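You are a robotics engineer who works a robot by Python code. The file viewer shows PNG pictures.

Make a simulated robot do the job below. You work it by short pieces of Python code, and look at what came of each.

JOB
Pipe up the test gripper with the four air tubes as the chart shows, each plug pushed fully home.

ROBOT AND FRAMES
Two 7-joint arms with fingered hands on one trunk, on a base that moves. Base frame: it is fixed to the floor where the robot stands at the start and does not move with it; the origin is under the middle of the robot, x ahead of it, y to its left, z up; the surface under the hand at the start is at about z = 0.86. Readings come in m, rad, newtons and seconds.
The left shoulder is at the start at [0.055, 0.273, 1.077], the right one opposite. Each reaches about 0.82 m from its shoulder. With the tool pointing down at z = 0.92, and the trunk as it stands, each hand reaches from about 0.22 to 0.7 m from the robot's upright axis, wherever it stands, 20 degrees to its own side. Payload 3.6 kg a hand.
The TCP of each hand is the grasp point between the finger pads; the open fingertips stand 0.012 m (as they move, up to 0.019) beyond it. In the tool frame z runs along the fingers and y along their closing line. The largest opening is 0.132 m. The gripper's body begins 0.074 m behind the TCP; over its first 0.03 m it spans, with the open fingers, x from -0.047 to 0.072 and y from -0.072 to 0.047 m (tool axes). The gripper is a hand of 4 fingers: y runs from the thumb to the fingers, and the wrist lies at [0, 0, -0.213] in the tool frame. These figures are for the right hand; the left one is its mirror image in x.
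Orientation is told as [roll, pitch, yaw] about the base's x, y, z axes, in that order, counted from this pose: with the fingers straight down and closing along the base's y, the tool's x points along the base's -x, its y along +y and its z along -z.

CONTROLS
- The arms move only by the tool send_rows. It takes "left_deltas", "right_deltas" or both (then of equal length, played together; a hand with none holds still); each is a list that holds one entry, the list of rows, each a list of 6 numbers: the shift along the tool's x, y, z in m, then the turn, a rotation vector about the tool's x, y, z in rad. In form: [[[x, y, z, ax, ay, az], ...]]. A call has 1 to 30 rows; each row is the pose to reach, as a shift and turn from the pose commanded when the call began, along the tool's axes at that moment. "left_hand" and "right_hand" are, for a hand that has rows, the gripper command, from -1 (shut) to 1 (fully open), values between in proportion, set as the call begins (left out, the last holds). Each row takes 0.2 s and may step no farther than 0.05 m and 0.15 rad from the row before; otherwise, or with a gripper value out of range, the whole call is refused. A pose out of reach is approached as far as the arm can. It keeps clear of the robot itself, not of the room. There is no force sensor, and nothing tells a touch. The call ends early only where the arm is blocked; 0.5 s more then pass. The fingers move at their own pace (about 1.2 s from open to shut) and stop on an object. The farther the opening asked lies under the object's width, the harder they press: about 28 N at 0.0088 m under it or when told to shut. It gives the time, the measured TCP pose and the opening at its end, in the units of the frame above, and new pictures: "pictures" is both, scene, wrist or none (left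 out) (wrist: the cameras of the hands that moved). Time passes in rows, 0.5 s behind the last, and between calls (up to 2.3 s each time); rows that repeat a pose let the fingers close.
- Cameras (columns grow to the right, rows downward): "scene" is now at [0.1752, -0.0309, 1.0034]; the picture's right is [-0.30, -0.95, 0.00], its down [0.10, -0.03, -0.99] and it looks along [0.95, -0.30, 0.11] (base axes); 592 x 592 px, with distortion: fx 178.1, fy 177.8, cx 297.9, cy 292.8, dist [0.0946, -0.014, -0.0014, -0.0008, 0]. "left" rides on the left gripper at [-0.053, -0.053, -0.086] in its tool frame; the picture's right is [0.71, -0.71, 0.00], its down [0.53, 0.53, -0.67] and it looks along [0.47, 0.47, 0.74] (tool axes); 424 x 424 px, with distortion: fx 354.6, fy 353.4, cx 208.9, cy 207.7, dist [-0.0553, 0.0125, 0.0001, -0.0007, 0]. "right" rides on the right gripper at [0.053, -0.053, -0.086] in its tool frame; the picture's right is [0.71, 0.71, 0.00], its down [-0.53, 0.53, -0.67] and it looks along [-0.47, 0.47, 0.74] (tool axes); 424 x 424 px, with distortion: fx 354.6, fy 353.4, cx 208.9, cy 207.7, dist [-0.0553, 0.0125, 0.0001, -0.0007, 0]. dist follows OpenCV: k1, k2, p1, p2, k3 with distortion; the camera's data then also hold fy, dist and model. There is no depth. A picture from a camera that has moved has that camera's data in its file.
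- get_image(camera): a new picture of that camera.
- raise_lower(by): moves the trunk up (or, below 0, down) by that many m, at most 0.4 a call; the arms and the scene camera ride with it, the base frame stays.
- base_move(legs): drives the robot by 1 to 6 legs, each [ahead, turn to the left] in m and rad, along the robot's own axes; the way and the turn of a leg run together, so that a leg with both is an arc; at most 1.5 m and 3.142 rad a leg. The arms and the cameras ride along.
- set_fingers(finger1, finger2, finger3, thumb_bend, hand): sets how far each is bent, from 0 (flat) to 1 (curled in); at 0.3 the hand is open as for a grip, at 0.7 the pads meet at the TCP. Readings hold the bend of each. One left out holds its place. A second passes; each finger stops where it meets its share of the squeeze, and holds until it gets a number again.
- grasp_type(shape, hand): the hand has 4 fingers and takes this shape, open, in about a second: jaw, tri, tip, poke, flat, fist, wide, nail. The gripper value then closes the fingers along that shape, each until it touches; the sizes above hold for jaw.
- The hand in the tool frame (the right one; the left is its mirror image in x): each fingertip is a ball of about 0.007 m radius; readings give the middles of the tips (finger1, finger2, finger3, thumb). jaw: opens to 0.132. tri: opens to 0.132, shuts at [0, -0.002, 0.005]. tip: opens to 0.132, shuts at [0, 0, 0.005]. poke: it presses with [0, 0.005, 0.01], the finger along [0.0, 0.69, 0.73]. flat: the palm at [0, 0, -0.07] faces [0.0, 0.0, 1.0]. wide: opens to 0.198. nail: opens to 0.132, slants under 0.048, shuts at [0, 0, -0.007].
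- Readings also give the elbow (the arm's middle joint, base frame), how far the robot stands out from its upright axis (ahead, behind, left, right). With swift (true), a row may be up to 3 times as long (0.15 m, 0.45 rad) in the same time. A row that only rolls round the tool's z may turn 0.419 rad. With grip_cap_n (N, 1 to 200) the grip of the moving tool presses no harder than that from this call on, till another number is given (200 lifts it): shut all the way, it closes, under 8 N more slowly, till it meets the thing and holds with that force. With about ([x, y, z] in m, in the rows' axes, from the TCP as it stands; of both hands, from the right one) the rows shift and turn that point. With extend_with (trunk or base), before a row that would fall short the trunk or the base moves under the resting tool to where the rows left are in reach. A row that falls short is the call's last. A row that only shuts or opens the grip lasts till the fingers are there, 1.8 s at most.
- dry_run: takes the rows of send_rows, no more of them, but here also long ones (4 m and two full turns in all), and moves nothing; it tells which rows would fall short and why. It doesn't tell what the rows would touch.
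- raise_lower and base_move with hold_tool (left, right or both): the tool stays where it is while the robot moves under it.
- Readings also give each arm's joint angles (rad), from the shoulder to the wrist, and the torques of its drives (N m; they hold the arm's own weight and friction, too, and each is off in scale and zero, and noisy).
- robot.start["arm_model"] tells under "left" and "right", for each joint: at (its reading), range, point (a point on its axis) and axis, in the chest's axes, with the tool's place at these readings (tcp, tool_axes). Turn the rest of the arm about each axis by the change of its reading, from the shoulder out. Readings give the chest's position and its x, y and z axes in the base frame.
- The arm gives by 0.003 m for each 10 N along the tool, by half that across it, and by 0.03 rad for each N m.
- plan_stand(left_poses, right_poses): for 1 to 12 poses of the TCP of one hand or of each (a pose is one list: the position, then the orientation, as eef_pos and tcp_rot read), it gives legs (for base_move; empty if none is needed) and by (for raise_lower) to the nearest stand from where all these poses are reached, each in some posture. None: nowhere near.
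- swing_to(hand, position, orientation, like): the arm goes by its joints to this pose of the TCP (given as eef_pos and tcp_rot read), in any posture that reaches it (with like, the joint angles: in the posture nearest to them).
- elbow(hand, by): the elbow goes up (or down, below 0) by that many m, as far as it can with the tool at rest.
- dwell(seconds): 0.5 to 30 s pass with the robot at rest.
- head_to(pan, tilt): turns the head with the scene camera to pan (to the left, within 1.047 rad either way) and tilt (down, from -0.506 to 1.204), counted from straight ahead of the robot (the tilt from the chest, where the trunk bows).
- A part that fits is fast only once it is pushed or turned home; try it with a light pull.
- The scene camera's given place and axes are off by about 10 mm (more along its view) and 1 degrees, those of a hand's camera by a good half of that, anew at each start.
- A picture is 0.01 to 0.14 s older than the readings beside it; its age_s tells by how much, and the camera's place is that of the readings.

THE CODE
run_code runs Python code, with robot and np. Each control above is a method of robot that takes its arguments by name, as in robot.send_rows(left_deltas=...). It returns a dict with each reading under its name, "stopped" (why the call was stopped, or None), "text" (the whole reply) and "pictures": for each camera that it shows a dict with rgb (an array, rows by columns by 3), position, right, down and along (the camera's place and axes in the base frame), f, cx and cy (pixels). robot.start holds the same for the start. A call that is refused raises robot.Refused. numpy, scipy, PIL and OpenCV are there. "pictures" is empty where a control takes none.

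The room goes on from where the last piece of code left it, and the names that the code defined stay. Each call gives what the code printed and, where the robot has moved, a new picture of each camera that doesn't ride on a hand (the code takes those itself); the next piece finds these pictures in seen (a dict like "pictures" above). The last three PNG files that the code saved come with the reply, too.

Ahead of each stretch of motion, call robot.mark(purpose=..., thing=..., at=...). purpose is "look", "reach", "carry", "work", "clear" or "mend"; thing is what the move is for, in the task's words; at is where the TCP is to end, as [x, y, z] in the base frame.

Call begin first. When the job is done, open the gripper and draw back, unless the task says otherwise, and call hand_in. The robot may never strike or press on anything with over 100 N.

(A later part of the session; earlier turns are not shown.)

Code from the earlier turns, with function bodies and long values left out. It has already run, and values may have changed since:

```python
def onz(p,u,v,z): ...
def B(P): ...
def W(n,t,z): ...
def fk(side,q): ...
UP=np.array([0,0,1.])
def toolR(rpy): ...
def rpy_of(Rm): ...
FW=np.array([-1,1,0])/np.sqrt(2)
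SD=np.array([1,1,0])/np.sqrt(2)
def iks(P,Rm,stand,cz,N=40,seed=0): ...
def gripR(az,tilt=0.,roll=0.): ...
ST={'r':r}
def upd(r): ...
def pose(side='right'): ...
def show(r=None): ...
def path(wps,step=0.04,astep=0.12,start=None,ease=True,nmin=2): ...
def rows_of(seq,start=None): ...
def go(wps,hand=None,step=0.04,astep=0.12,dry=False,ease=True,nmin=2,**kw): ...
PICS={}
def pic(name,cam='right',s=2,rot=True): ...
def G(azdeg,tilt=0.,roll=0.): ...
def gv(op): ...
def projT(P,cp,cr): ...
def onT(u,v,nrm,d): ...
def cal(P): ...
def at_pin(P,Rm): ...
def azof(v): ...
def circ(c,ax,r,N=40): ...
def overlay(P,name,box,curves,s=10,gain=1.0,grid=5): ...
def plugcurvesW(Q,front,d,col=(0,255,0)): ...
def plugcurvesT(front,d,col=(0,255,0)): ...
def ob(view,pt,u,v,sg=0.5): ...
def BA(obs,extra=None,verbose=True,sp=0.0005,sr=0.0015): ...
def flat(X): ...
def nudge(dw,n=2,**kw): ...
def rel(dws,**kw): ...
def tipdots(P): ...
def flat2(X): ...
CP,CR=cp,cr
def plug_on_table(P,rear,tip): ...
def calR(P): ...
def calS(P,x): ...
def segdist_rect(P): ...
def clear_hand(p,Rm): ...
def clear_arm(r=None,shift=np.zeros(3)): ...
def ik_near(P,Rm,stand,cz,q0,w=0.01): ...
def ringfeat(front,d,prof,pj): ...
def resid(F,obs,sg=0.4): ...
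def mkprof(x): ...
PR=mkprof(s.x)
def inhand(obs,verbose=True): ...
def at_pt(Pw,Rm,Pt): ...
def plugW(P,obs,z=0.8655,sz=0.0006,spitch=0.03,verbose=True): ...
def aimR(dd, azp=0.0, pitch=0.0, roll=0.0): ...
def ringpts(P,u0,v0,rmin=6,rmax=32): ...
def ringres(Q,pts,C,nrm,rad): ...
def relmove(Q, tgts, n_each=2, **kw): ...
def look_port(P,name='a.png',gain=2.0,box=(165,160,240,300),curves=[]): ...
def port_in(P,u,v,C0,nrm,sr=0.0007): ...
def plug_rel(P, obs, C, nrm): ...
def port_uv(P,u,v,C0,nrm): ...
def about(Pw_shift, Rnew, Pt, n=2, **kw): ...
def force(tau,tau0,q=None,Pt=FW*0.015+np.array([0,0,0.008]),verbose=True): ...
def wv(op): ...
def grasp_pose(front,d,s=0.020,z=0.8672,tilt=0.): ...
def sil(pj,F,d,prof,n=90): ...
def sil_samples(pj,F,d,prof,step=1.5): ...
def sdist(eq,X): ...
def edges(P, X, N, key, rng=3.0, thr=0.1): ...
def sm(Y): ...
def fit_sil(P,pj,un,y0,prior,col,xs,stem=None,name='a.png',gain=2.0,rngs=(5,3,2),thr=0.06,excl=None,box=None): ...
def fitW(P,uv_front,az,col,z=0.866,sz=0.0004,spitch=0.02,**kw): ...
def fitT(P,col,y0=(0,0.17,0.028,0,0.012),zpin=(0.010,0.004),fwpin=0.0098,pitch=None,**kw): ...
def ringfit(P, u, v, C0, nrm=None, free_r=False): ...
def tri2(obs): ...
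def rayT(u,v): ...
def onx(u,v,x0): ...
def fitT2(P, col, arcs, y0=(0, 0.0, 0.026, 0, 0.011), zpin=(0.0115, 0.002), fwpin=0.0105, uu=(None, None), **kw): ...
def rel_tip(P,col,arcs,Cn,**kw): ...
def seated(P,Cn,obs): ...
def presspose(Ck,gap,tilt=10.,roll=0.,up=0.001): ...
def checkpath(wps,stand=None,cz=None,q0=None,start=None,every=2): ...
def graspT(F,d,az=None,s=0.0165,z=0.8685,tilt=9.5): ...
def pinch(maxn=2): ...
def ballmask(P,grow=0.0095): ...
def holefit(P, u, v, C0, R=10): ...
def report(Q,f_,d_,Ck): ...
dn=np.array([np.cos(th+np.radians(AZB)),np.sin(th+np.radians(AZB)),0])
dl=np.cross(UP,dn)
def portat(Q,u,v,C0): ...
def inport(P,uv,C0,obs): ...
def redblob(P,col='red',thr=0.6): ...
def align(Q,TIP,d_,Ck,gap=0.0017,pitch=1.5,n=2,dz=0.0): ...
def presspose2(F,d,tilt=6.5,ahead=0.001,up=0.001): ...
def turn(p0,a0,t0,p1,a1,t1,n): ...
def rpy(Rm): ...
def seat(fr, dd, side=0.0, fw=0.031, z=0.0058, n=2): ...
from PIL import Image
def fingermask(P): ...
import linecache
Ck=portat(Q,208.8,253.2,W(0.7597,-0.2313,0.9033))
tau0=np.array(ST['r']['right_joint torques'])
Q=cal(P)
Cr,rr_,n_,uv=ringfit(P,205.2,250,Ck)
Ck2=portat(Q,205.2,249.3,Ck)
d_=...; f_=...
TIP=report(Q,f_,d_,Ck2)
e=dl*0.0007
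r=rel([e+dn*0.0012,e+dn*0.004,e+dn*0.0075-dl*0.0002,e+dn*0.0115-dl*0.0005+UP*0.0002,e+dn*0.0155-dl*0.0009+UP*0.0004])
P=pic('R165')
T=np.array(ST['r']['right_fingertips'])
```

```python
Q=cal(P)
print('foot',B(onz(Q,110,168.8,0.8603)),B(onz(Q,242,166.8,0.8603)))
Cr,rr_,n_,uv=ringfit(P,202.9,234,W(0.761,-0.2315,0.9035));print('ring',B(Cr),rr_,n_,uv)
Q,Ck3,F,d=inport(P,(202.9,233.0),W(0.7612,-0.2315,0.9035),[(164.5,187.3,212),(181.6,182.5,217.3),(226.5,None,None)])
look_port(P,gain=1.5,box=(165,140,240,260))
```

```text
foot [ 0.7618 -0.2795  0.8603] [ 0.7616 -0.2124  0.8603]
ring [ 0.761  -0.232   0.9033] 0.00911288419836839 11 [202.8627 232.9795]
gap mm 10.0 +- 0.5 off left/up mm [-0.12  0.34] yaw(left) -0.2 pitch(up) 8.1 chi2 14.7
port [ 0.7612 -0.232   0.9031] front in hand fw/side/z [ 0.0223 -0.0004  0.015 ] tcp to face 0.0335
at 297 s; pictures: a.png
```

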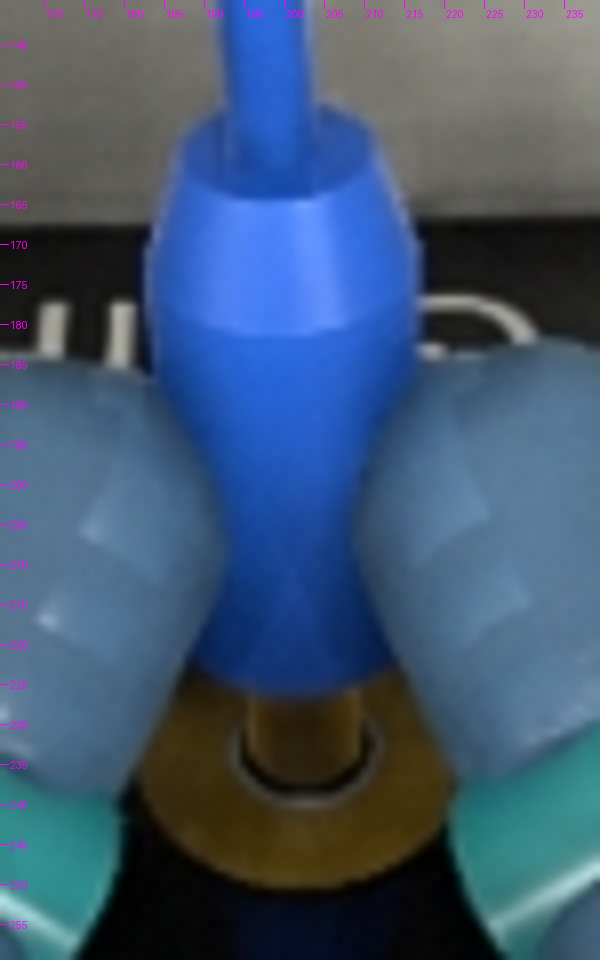

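```python
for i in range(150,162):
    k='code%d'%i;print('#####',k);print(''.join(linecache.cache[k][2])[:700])
names=[k for k in PICS if k.startswith('R') and k[1:].isdigit() and 105<=int(k[1:])<=116]
ims=[]
from PIL import ImageDraw
for k in names+['R165']:
    a=np.clip(np.asarray(PICS[k]['rgb']).astype(float)*1.5,0,255).astype(np.uint8)[140:270,165:240]
    im=Image.fromarray(a).resize((225,390),Image.BICUBIC);ImageDraw.Draw(im).text((3,3),k,fill=(255,255,0));ims.append(im)
Wd=Image.new('RGB',(225*7,390*2))
for i,im in enumerate(ims): Wd.paste(im,((i%7)*225,(i//7)*390))
Wd.save('a.png')
```

```text
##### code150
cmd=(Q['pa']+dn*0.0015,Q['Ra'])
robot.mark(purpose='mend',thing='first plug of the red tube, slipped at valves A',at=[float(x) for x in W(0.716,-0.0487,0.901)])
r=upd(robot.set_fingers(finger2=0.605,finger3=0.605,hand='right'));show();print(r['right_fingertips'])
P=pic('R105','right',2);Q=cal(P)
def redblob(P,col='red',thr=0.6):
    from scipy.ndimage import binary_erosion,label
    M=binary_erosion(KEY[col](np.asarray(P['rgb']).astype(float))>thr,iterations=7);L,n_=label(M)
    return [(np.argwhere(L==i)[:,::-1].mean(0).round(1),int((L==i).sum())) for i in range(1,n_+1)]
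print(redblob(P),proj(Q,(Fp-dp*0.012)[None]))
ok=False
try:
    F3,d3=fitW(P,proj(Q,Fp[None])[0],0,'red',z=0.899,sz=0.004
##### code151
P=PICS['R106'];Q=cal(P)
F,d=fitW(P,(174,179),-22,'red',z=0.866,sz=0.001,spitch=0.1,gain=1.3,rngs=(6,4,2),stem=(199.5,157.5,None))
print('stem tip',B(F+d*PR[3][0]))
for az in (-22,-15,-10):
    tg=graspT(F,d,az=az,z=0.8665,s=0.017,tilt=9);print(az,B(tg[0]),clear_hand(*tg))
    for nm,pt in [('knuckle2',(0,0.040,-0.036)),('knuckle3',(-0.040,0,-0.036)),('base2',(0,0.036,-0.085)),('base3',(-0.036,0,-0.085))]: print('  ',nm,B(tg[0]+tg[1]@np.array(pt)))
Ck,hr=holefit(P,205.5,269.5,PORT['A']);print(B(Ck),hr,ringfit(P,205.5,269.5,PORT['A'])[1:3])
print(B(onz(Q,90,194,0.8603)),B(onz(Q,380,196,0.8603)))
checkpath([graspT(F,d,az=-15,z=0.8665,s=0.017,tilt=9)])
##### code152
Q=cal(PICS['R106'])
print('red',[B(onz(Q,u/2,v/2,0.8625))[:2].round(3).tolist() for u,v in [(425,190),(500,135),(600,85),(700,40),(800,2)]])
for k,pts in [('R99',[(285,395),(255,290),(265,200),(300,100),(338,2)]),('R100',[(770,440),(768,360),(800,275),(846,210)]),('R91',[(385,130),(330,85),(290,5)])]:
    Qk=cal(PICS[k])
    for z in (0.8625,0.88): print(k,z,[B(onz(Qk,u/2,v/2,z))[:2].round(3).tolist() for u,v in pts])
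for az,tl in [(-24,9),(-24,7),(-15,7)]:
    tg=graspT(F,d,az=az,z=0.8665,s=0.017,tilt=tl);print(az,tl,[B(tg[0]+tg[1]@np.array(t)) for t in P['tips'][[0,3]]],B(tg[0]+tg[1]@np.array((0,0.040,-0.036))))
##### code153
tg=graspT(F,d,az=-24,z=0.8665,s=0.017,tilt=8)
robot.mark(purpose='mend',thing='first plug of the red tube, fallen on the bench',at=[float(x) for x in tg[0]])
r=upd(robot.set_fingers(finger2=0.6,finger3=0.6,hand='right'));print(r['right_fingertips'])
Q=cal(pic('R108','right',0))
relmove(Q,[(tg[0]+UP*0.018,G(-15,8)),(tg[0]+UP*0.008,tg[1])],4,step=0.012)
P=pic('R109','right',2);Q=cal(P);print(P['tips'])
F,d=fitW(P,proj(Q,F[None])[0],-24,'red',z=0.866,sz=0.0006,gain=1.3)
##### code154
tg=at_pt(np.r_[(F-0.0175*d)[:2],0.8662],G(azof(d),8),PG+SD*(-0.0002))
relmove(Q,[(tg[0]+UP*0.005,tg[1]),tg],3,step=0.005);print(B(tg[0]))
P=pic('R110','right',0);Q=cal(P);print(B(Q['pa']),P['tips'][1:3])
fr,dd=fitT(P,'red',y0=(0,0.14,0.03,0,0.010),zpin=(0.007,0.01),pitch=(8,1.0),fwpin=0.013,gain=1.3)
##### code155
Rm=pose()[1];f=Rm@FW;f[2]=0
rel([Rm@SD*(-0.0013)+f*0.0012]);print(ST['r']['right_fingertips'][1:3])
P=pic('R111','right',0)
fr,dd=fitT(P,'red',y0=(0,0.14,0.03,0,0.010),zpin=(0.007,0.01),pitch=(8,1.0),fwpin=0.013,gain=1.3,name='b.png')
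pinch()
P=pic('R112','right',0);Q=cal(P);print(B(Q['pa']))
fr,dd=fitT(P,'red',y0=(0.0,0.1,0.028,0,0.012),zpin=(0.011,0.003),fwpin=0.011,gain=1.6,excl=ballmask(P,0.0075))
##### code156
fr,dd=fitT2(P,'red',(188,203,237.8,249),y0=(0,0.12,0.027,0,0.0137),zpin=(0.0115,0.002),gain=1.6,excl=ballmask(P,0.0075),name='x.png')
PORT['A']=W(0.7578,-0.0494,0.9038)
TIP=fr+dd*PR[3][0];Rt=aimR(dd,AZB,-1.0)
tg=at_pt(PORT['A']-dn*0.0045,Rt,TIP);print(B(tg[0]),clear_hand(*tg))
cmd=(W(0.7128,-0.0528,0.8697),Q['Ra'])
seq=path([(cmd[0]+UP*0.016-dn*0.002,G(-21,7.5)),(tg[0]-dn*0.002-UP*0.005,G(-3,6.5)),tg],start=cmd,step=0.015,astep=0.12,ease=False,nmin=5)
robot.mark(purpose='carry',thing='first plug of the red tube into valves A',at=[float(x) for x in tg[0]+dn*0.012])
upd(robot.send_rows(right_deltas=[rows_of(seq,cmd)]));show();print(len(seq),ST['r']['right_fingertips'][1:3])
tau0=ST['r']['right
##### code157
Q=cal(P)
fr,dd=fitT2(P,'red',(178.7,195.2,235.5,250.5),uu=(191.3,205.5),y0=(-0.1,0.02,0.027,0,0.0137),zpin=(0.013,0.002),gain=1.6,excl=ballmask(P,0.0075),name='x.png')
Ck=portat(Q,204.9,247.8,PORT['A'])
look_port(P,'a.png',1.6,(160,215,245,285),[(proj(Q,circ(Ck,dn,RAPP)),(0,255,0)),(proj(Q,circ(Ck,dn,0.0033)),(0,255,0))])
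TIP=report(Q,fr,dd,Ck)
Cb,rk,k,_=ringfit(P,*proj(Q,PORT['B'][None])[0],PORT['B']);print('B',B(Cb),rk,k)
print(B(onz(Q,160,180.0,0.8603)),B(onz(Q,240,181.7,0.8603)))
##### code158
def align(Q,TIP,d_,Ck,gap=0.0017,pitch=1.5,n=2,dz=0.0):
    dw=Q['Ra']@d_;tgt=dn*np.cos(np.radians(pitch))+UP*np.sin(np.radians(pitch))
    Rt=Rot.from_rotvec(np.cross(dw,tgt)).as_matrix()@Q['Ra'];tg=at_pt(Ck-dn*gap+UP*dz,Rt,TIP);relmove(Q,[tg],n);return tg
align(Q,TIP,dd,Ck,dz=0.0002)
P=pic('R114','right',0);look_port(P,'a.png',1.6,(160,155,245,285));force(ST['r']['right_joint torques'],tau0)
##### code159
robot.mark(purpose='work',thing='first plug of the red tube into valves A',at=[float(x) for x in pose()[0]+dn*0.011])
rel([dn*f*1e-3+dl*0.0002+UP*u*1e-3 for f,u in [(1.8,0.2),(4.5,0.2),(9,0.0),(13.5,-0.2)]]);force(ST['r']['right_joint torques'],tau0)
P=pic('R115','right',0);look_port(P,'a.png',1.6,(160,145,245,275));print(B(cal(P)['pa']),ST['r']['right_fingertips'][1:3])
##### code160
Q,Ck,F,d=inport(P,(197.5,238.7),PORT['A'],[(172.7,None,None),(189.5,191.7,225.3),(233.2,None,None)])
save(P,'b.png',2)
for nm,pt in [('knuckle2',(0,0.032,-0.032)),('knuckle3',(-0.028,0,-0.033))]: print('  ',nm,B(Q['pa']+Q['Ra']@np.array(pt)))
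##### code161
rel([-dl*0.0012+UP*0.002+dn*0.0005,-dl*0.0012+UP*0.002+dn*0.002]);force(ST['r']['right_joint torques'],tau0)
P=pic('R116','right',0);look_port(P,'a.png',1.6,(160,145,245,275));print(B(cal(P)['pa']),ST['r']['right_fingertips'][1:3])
at 297 s; pictures: a.png
```

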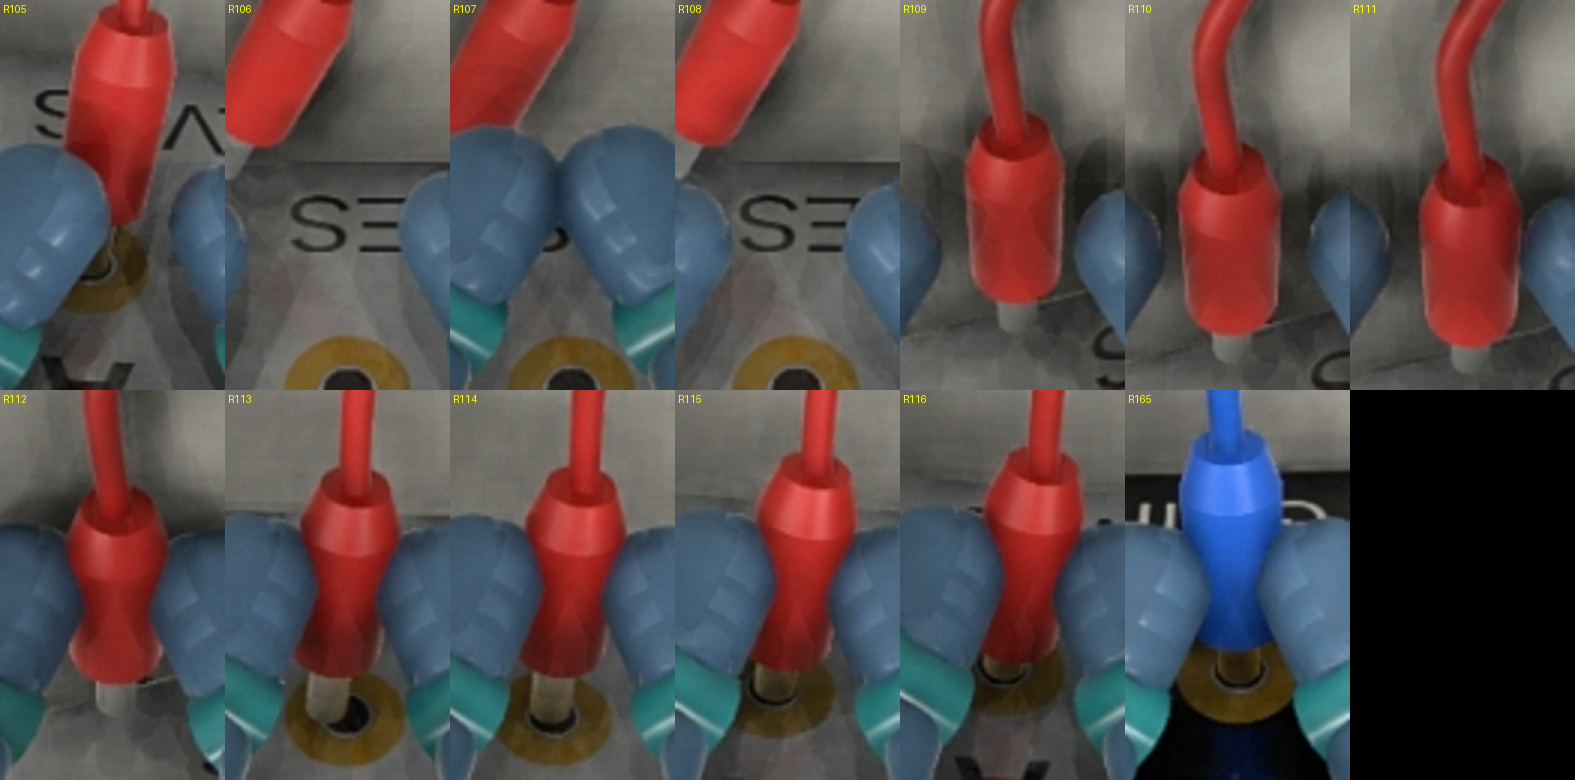

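```python
r=rel([-dn*0.003+dl*0.0004,-dn*0.003+dl*0.0004+UP*0.0013,-dn*0.0025+dl*0.0004+UP*0.0028])
force(r['right_joint torques'],tau0)
P=pic('R166');look_port(P,gain=1.6,box=(165,145,240,275))
T=np.array(ST['r']['right_fingertips']);print(np.hypot(T[1:3,0],T[1:3,1]))
```

```text
t 298.5 stopped None | tcp B [ 0.7276 -0.2326  0.9201] az -0.7 tilt 5.6 roll 0.1 gap 0.1249
  q [0.709, 1.435, -1.278, 1.183, 1.669, -0.983, 0.695] elbow [ 0.6391 -0.4697  1.2839] base [ 0.0624 -0.6098] -0.16 chest z 1.3055
force on plug fwd/left/up [ 1.8 -0.3 -0.9] resid [-0.1  0.9 -0.2  0.3  0.   0.1 -0.1]
[0.0134 0.0136]
at 298 s; pictures: scene, R166.png, a.png
```

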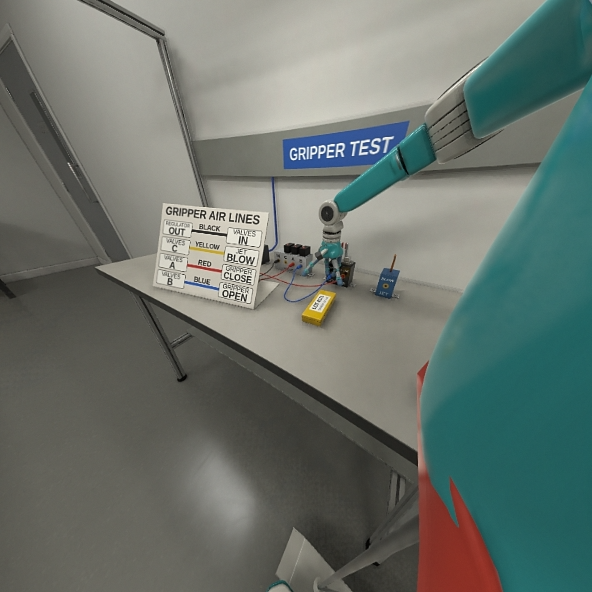

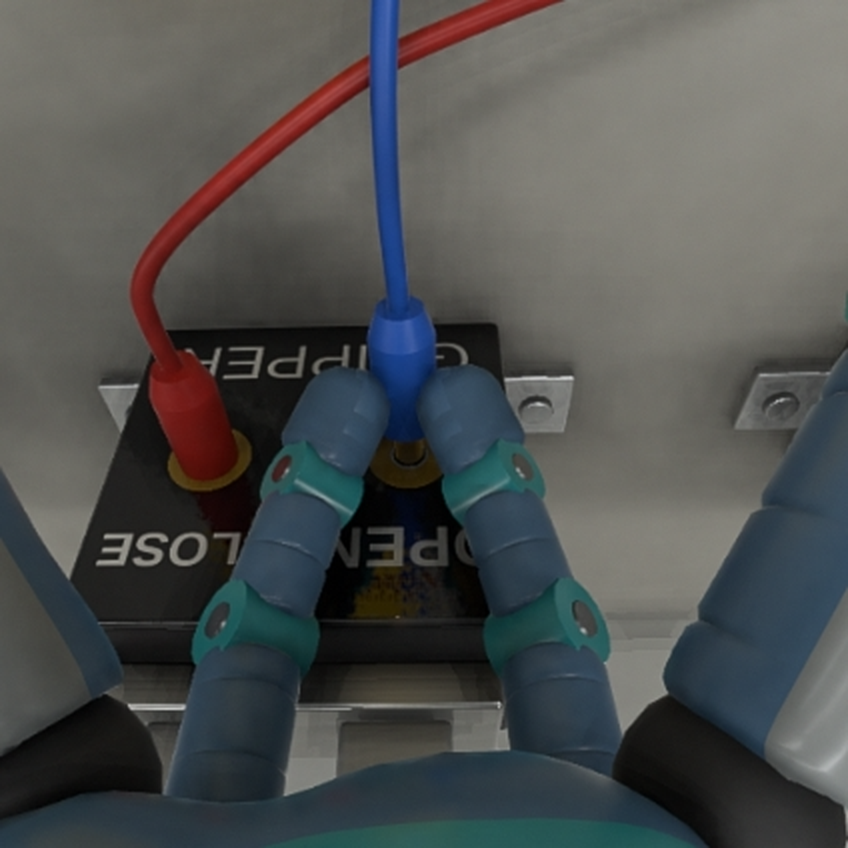

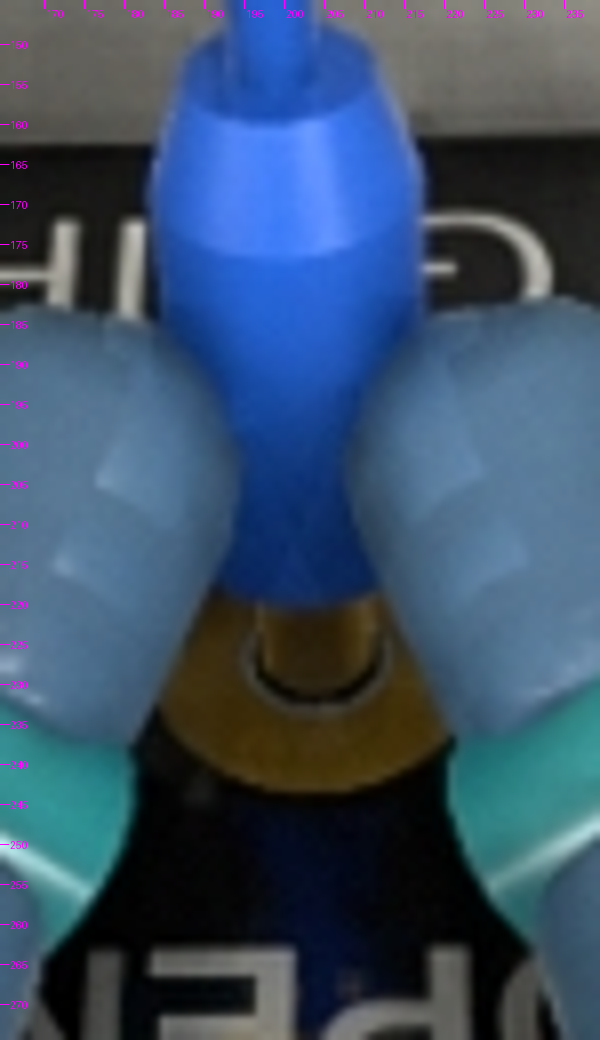

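```python
Q=cal(P)
print('foot',B(onz(Q,110,163.7,0.8603)),B(onz(Q,242,161.2,0.8603)))
Cr,rr_,n_,uv=ringfit(P,204,227.5,W(0.761,-0.2315,0.9035));print('ring',B(Cr),rr_,n_,uv)
Q,Ck3,F,d=inport(P,(204.0,226.4),W(0.7612,-0.2315,0.9035),[(159.8,187.3,211.8),(176.8,183.0,217.6),(220.4,None,None)])
# compare free fits in the hand, then and now
for k,arcs in [('R165',(164.5,181.6,226.5)),('R166',(159.8,176.8,220.4))]:
    Pk=PICS[k];pj=lambda X:projT(X,CP,CR)[0]
    def un(y): return FW*y[2]+SD*y[3]+np.array([0,0,y[4]]),(FW*np.cos(y[0])+SD*np.sin(y[0]))*np.cos(y[1])+np.array([0,0,1.])*np.sin(y[1])
    obs=[(a,None,None) for a in arcs]
    y=fit_sil(Pk,pj,un,(0,0,0.022,0,0.015),lambda y:resid(ringfeat(*un(y),PR[:3],pj),obs,0.4),'blue',[.03,.03,.001,.001,.001],excl=ballmask(Pk,0.0075),gain=1.3)
    print(k,'yaw',np.degrees(y[0]).round(1),'level at',np.degrees(y[1]).round(1),y[2:],Pk['tips'][1:3])
```

```text
foot [ 0.7629 -0.2813  0.8603] [ 0.7625 -0.213   0.8603]
ring [ 0.761  -0.2324  0.906 ] 0.008111577407958018 11 [204.2011 228.8699]
gap mm 10.0 +- 0.6 off left/up mm [-0.06  0.33] yaw(left) 0.5 pitch(up) 6.1 chi2 13.4
port [ 0.7612 -0.2325  0.9045] front in hand fw/side/z [0.0214 0.     0.0176] tcp to face 0.0329
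edge pts 49 rms px 0.16 mean 0.03 sd [0.0138 0.0135 0.0006 0.0003 0.0006]
R165 yaw 1.1 level at -2.3 [ 0.0208 -0.0004  0.0131] [[ 0.0002  0.0134  0.01  ]
 [-0.0149 -0.0004  0.0096]]
edge pts 49 rms px 0.16 mean 0.03 sd [0.0168 0.0127 0.0006 0.0003 0.0006]
R166 yaw 1.9 level at -0.2 [0.0199 0.     0.0157] [[ 0.0002  0.0134  0.01  ]
 [-0.0136 -0.0006  0.0103]]
at 298 s; pictures: a.png
```

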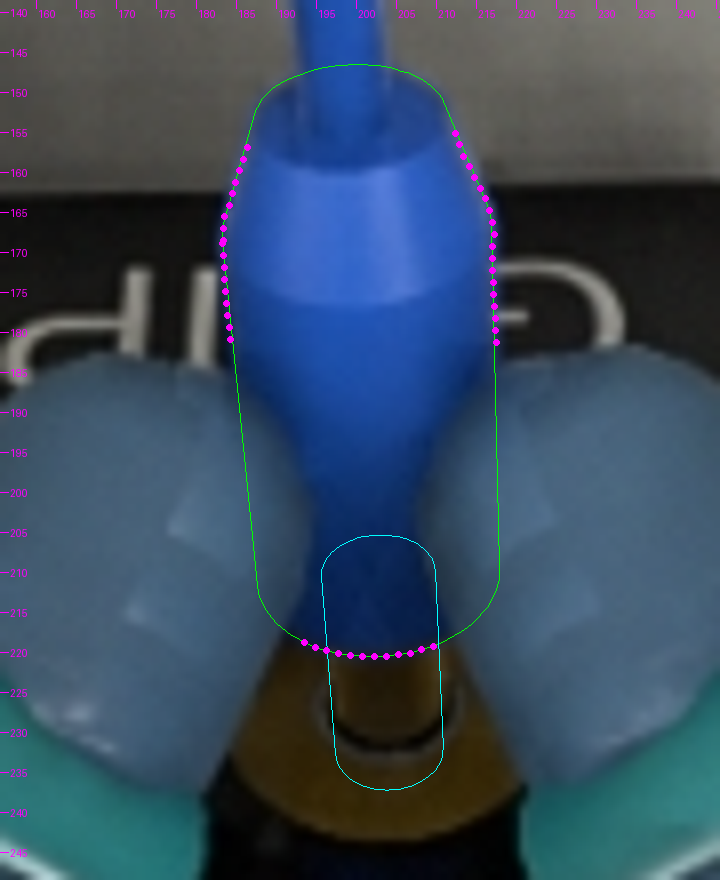

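```python
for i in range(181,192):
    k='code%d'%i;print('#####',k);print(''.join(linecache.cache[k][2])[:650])
names=[k for k in PICS if k.startswith('R') and k[1:].isdigit() and (135<=int(k[1:])<=142 or 101<=int(k[1:])<=104)]
ims=[]
for k in names+['R166']:
    a=np.clip(np.asarray(PICS[k]['rgb']).astype(float)*1.5,0,255).astype(np.uint8)[140:270,165:240]
    im=Image.fromarray(a).resize((225,390),Image.BICUBIC);ImageDraw.Draw(im).text((3,3),k,fill=(255,255,0));ims.append(im)
Wd=Image.new('RGB',(225*7,390*2))
for i,im in enumerate(ims): Wd.paste(im,((i%7)*225,(i//7)*390))
Wd.save('a.png')
```

```text
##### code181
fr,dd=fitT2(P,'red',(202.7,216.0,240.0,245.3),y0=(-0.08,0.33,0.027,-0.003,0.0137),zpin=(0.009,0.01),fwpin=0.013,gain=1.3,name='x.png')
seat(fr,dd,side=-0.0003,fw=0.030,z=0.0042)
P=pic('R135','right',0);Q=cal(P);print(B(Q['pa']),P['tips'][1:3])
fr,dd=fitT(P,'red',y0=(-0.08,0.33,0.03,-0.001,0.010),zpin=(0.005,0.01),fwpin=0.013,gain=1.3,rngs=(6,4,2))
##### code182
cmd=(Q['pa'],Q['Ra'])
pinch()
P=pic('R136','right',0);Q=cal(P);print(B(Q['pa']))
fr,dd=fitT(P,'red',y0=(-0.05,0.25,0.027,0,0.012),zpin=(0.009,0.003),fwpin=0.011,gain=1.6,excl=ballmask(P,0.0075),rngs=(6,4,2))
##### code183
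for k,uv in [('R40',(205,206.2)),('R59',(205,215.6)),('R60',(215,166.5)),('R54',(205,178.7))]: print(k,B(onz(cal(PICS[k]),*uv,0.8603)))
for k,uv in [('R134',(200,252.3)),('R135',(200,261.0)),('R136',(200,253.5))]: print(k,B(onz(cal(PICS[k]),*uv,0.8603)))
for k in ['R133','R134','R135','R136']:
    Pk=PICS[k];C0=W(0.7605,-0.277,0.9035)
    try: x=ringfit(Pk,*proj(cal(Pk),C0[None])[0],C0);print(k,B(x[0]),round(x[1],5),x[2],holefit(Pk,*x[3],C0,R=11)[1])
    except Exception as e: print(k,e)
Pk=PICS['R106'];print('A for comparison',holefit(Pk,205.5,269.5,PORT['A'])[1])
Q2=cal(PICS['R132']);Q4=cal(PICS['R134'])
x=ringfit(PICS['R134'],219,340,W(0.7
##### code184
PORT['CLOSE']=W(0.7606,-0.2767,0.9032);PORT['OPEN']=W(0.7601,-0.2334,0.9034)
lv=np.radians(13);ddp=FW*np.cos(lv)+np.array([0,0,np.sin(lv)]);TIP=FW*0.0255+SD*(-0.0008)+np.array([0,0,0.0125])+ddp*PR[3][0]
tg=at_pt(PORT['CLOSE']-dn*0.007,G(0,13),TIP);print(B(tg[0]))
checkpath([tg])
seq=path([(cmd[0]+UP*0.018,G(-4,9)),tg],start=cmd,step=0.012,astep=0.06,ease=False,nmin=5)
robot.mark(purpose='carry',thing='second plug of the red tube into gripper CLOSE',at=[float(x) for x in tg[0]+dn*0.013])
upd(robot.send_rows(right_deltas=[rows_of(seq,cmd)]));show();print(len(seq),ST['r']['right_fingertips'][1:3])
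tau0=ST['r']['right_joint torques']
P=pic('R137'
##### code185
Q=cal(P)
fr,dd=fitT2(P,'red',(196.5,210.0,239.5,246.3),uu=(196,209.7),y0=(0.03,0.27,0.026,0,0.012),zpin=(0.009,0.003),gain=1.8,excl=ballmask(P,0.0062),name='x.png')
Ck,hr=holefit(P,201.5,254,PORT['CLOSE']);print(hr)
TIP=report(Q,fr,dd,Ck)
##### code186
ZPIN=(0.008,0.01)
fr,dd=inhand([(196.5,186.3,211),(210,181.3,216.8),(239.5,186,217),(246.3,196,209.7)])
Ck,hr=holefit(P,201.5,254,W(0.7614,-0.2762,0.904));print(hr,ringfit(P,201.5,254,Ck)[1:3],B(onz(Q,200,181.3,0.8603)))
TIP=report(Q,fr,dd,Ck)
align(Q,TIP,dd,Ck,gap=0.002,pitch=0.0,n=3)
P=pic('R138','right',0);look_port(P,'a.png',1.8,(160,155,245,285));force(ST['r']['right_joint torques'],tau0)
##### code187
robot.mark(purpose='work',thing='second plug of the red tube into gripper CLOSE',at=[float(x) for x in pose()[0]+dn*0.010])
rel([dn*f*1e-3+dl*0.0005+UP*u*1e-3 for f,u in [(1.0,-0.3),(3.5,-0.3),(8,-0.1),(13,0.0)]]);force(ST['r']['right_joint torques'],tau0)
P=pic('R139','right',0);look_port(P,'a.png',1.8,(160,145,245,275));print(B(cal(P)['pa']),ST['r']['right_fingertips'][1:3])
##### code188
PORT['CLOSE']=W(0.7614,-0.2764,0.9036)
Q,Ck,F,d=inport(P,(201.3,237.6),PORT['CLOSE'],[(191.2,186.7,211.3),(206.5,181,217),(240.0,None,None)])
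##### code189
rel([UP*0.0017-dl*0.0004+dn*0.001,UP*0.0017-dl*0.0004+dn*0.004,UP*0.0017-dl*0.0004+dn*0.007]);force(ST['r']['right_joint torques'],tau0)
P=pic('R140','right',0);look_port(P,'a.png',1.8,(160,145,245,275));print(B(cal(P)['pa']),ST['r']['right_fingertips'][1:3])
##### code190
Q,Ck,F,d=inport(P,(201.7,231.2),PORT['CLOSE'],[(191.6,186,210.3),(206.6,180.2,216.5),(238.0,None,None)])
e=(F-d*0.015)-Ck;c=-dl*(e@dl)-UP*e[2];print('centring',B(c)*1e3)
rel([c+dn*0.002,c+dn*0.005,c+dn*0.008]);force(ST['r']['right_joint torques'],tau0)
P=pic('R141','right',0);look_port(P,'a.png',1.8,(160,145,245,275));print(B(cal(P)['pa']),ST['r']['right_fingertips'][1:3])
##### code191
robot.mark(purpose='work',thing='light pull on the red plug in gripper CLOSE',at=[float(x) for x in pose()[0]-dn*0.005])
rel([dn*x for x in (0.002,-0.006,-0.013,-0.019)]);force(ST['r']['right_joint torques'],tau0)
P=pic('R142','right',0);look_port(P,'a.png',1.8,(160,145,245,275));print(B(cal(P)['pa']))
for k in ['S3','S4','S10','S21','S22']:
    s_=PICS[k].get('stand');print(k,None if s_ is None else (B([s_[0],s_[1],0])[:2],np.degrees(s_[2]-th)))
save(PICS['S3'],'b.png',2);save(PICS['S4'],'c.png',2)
at 298 s; pictures: a.png
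```

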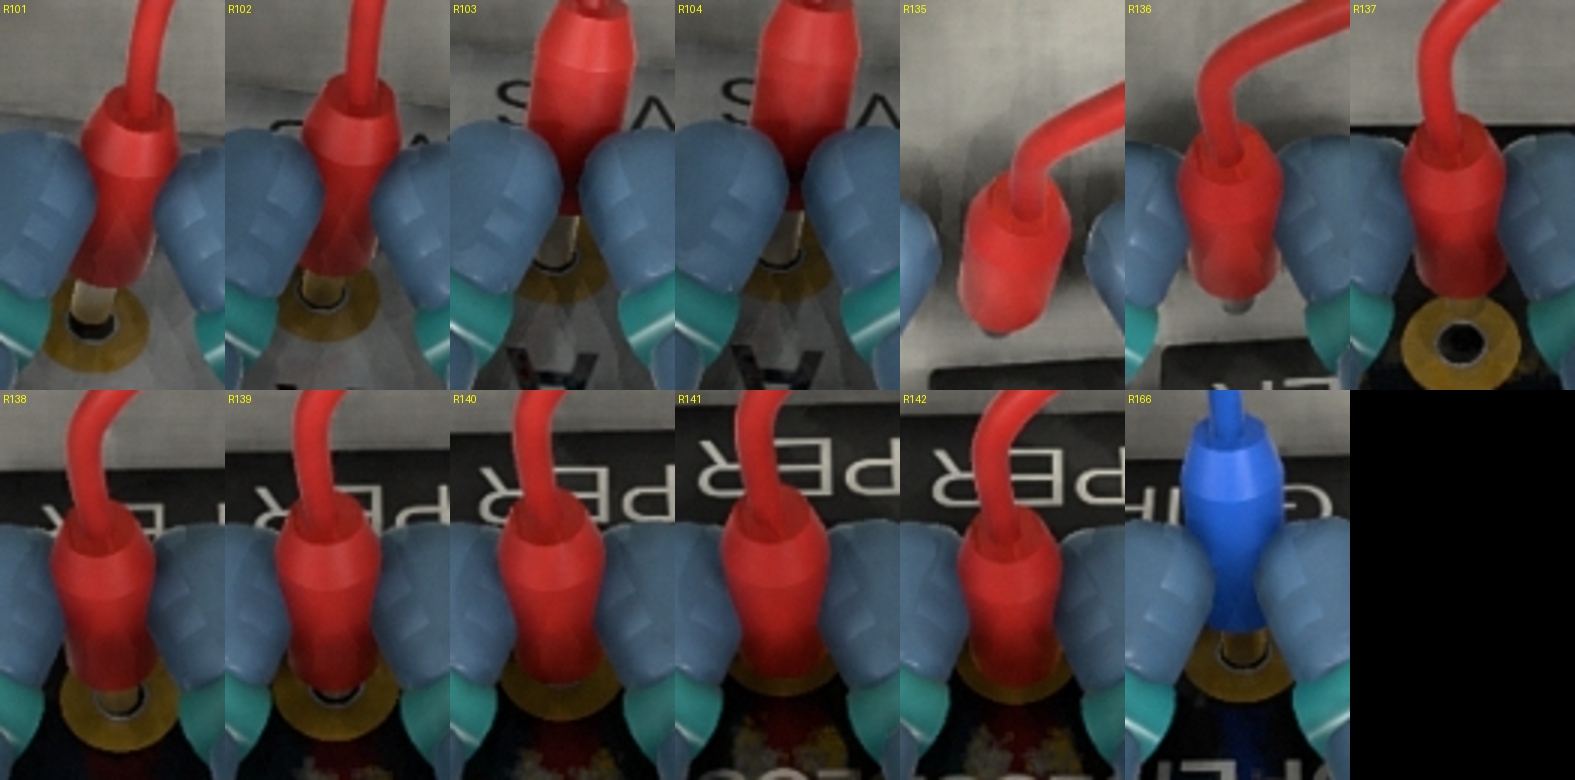

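```python
robot.mark(purpose='mend',thing='second blue plug, sunk in the grip at gripper OPEN',at=[float(x) for x in W(0.722,-0.232,0.908)])
r=upd(robot.set_fingers(finger2=0.61,finger3=0.61,hand='right'));show();print(r['right_fingertips'])
P=pic('R167');look_port(P,gain=1.5,box=(165,135,240,265))
```

```text
t 299.8 stopped None | tcp B [ 0.7297 -0.2314  0.9178] az -0.5 tilt 5.7 roll -0.2 gap 0.1249
  q [0.709, 1.433, -1.279, 1.182, 1.667, -0.983, 0.693] elbow [ 0.6391 -0.4697  1.2839] base [ 0.0624 -0.6098] -0.16 chest z 1.3055
[[0.096, 0.0003, -0.0103], [-0.0002, 0.0172, 0.0071], [-0.0182, 0.0002, 0.0086], [0.0004, -0.1015, -0.0152]]
at 300 s; pictures: scene, R167.png, a.png
```

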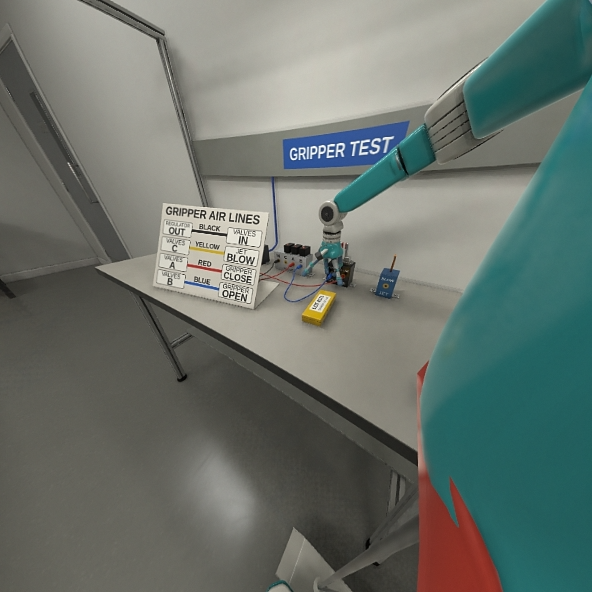

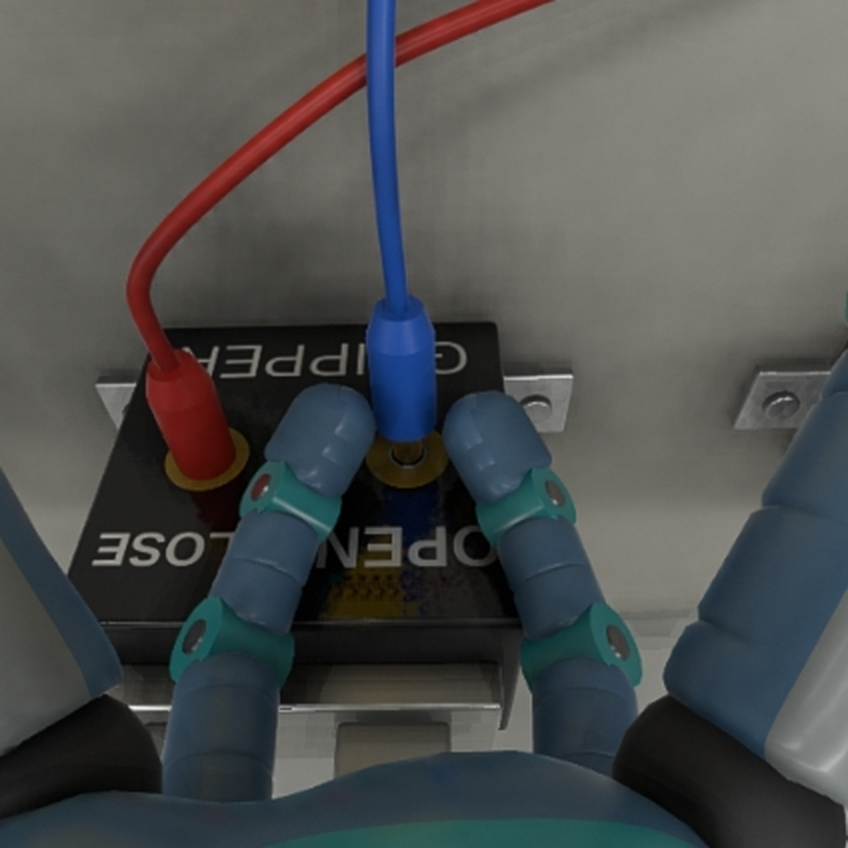

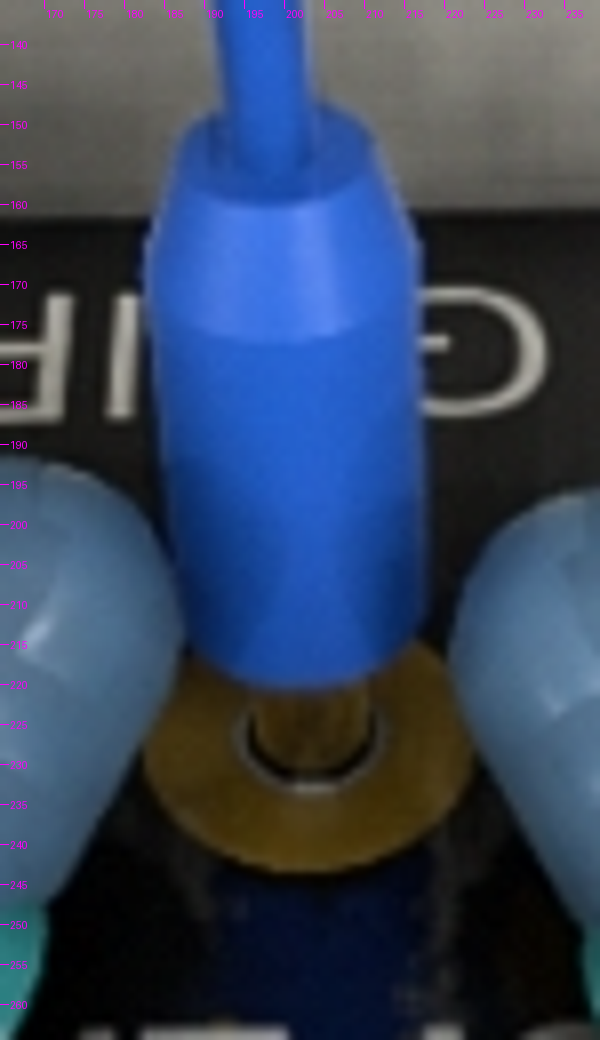

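```python
rr=robot.get_image(camera='right');print({k:v for k,v in rr.items() if k in('right_fingertips','time','right_bend')}, list(rr.keys()))
P=pic('R168',s=0);look_port(P,'b.png',gain=1.5,box=(165,135,240,265))
def fitfree(P,col,arcs,y0,**kw):
    pj=lambda X:projT(X,CP,CR)[0]
    def un(y): return FW*y[2]+SD*y[3]+np.array([0,0,y[4]]),(FW*np.cos(y[0])+SD*np.sin(y[0]))*np.cos(y[1])+np.array([0,0,1.])*np.sin(y[1])
    obs=[(a,None,None) for a in arcs]
    y=fit_sil(P,pj,un,y0,lambda y:resid(ringfeat(*un(y),PR[:3],pj),obs,0.4),col,[.03,.03,.001,.001,.001],excl=ballmask(P,0.0075),**kw)
    print('yaw',np.degrees(y[0]).round(1),'level at',np.degrees(y[1]).round(1),'front fw/side/z',y[2:]);return un(y)
f_,d_=fitfree(P,'blue',(160.2,177.2,220.5),(0,0,0.02,0,0.016),gain=1.3)
Q,Ck3,F,d=inport(P,(203.2,226.3),W(0.7612,-0.2315,0.9035),[(160.2,186.8,211.5),(177.2,182.4,217.2),(220.5,None,None)])
```

```text
{} ['stopped', 'text', 'taken', 'pictures']
edge pts 82 rms px 0.16 mean 0.02 sd [0.0085 0.0127 0.0006 0.0001 0.0006]
yaw 1.9 level at 1.1 front fw/side/z [ 0.0187 -0.0001  0.0147]
gap mm 10.1 +- 0.6 off left/up mm [-0.06  0.3 ] yaw(left) 0.3 pitch(up) 5.1 chi2 10.5
port [ 0.7612 -0.232   0.9038] front in hand fw/side/z [ 0.0205 -0.0002  0.0168] tcp to face 0.0321
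at 300 s; pictures: b.png, a.png
```

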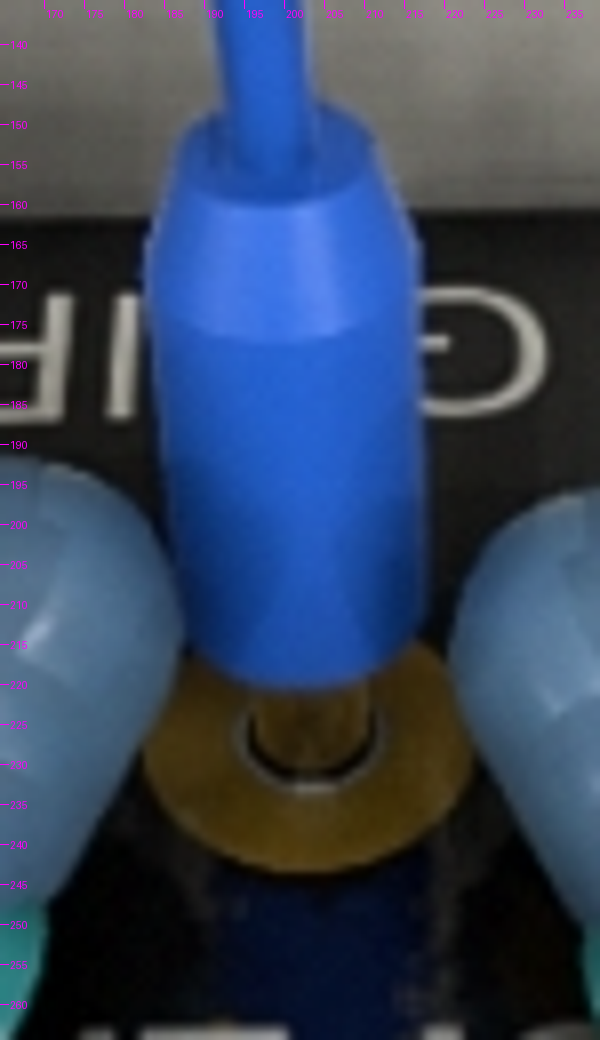

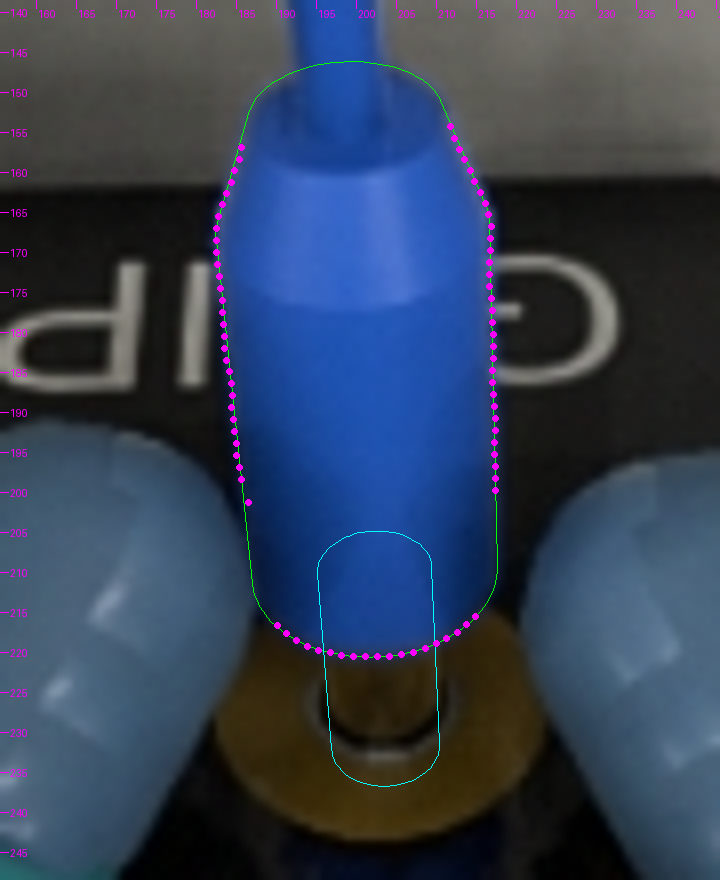

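```python
ft=FW*0.0196+SD*(-0.00015)+np.array([0,0,0.0157]);Fw=Q['pa']+Q['Ra']@ft;dw=d
pin=Fw-dw*0.0175
tg=at_pt(pin,G(0.5,15.5),FW*0.0115+np.array([0,0,0.008]));print(B(Q['pa']),B(tg[0]))
r=upd(robot.set_fingers(finger2=0.595,finger3=0.595,hand='right'));T=np.array(r['right_fingertips']);rho=np.hypot(T[1:3,0],T[1:3,1]);print(rho,T[1:3,2])
if rho.min()>0.0205:
    relmove(Q,[(tg[0]+UP*0.005,G(0.2,12)),tg],3,astep=0.08)
P=pic('R169');look_port(P,gain=1.5,box=(165,165,240,295),curves=tipdots(P))
```

```text
[ 0.7291 -0.2317  0.9178] [ 0.7195 -0.2325  0.9072]
[0.0231 0.0269] [0.0086 0.0051]
t 302.1 stopped None | tcp B [ 0.7196 -0.2334  0.9087] az 0.6 tilt 15.4 roll 0.1 gap 0.1249
  q [0.735, 1.435, -1.349, 1.344, 1.372, -0.953, 0.993] elbow [ 0.6391 -0.4667  1.2849] base [ 0.0624 -0.6098] -0.16 chest z 1.3052
at 302 s; pictures: scene, R169.png, a.png
```

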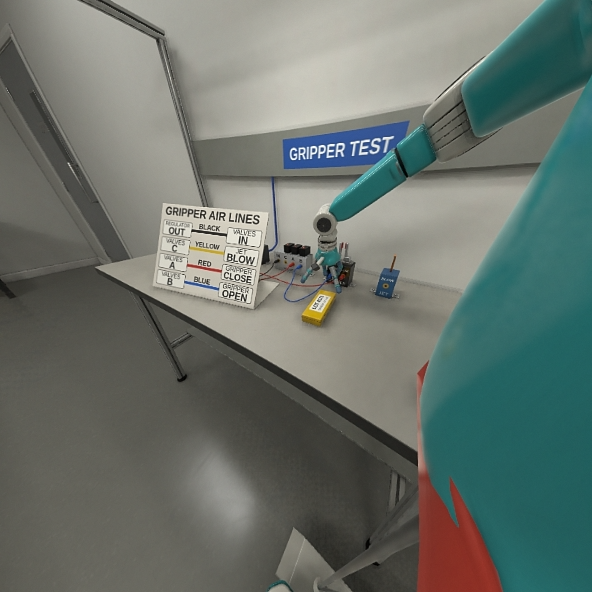

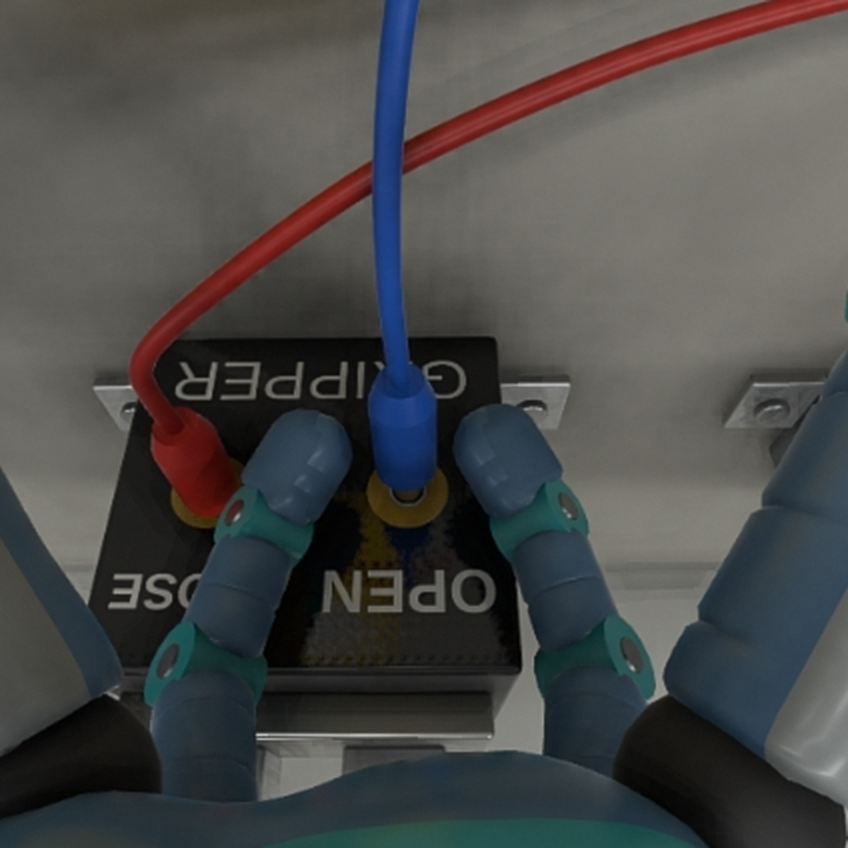

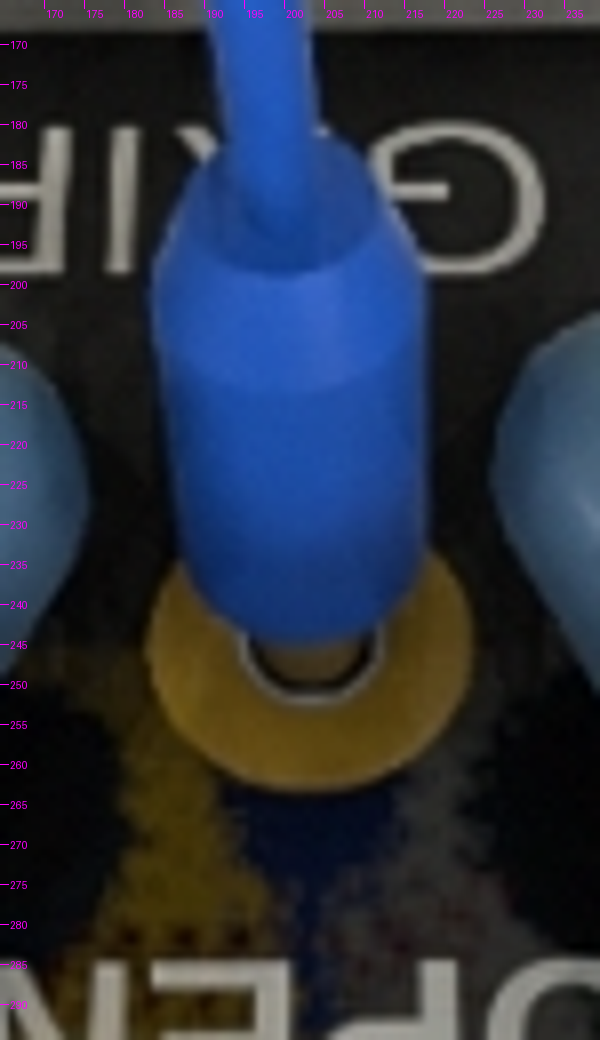

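```python
f_,d_=fitfree(P,'blue',(198.7,213.6,245.2),(0,0.19,0.028,0,0.012),gain=1.3)
pin=f_-d_*(f_@FW-0.0115)/(d_@FW);print('axis at pinch',pin@SD,pin[2])
Q,Ck3,F,d=inport(P,(203.3,245.0),W(0.7612,-0.2315,0.9035),[(198.7,None,None),(213.6,183.4,218.2),(245.2,None,None)])
print(P['tips'])
```

```text
edge pts 87 rms px 0.12 mean 0.01 sd [0.0065 0.0093 0.0008 0.0001 0.0007]
yaw 1.4 level at 10.7 front fw/side/z [ 0.0276 -0.0001  0.0108]
axis at pinch -0.0005051655540632515 0.007714186594184094
gap mm 10.4 +- 0.8 off left/up mm [-0.02  0.25] yaw(left) 0.9 pitch(up) 5.1 chi2 7.6
port [ 0.7612 -0.2326  0.9046] front in hand fw/side/z [ 0.0293 -0.0002  0.0124] tcp to face 0.0419
[[ 0.096   0.0003 -0.0103]
 [-0.0005  0.0245  0.0059]
 [-0.0251  0.      0.0056]
 [ 0.0004 -0.1015 -0.0152]]
at 302 s; pictures: a.png
```

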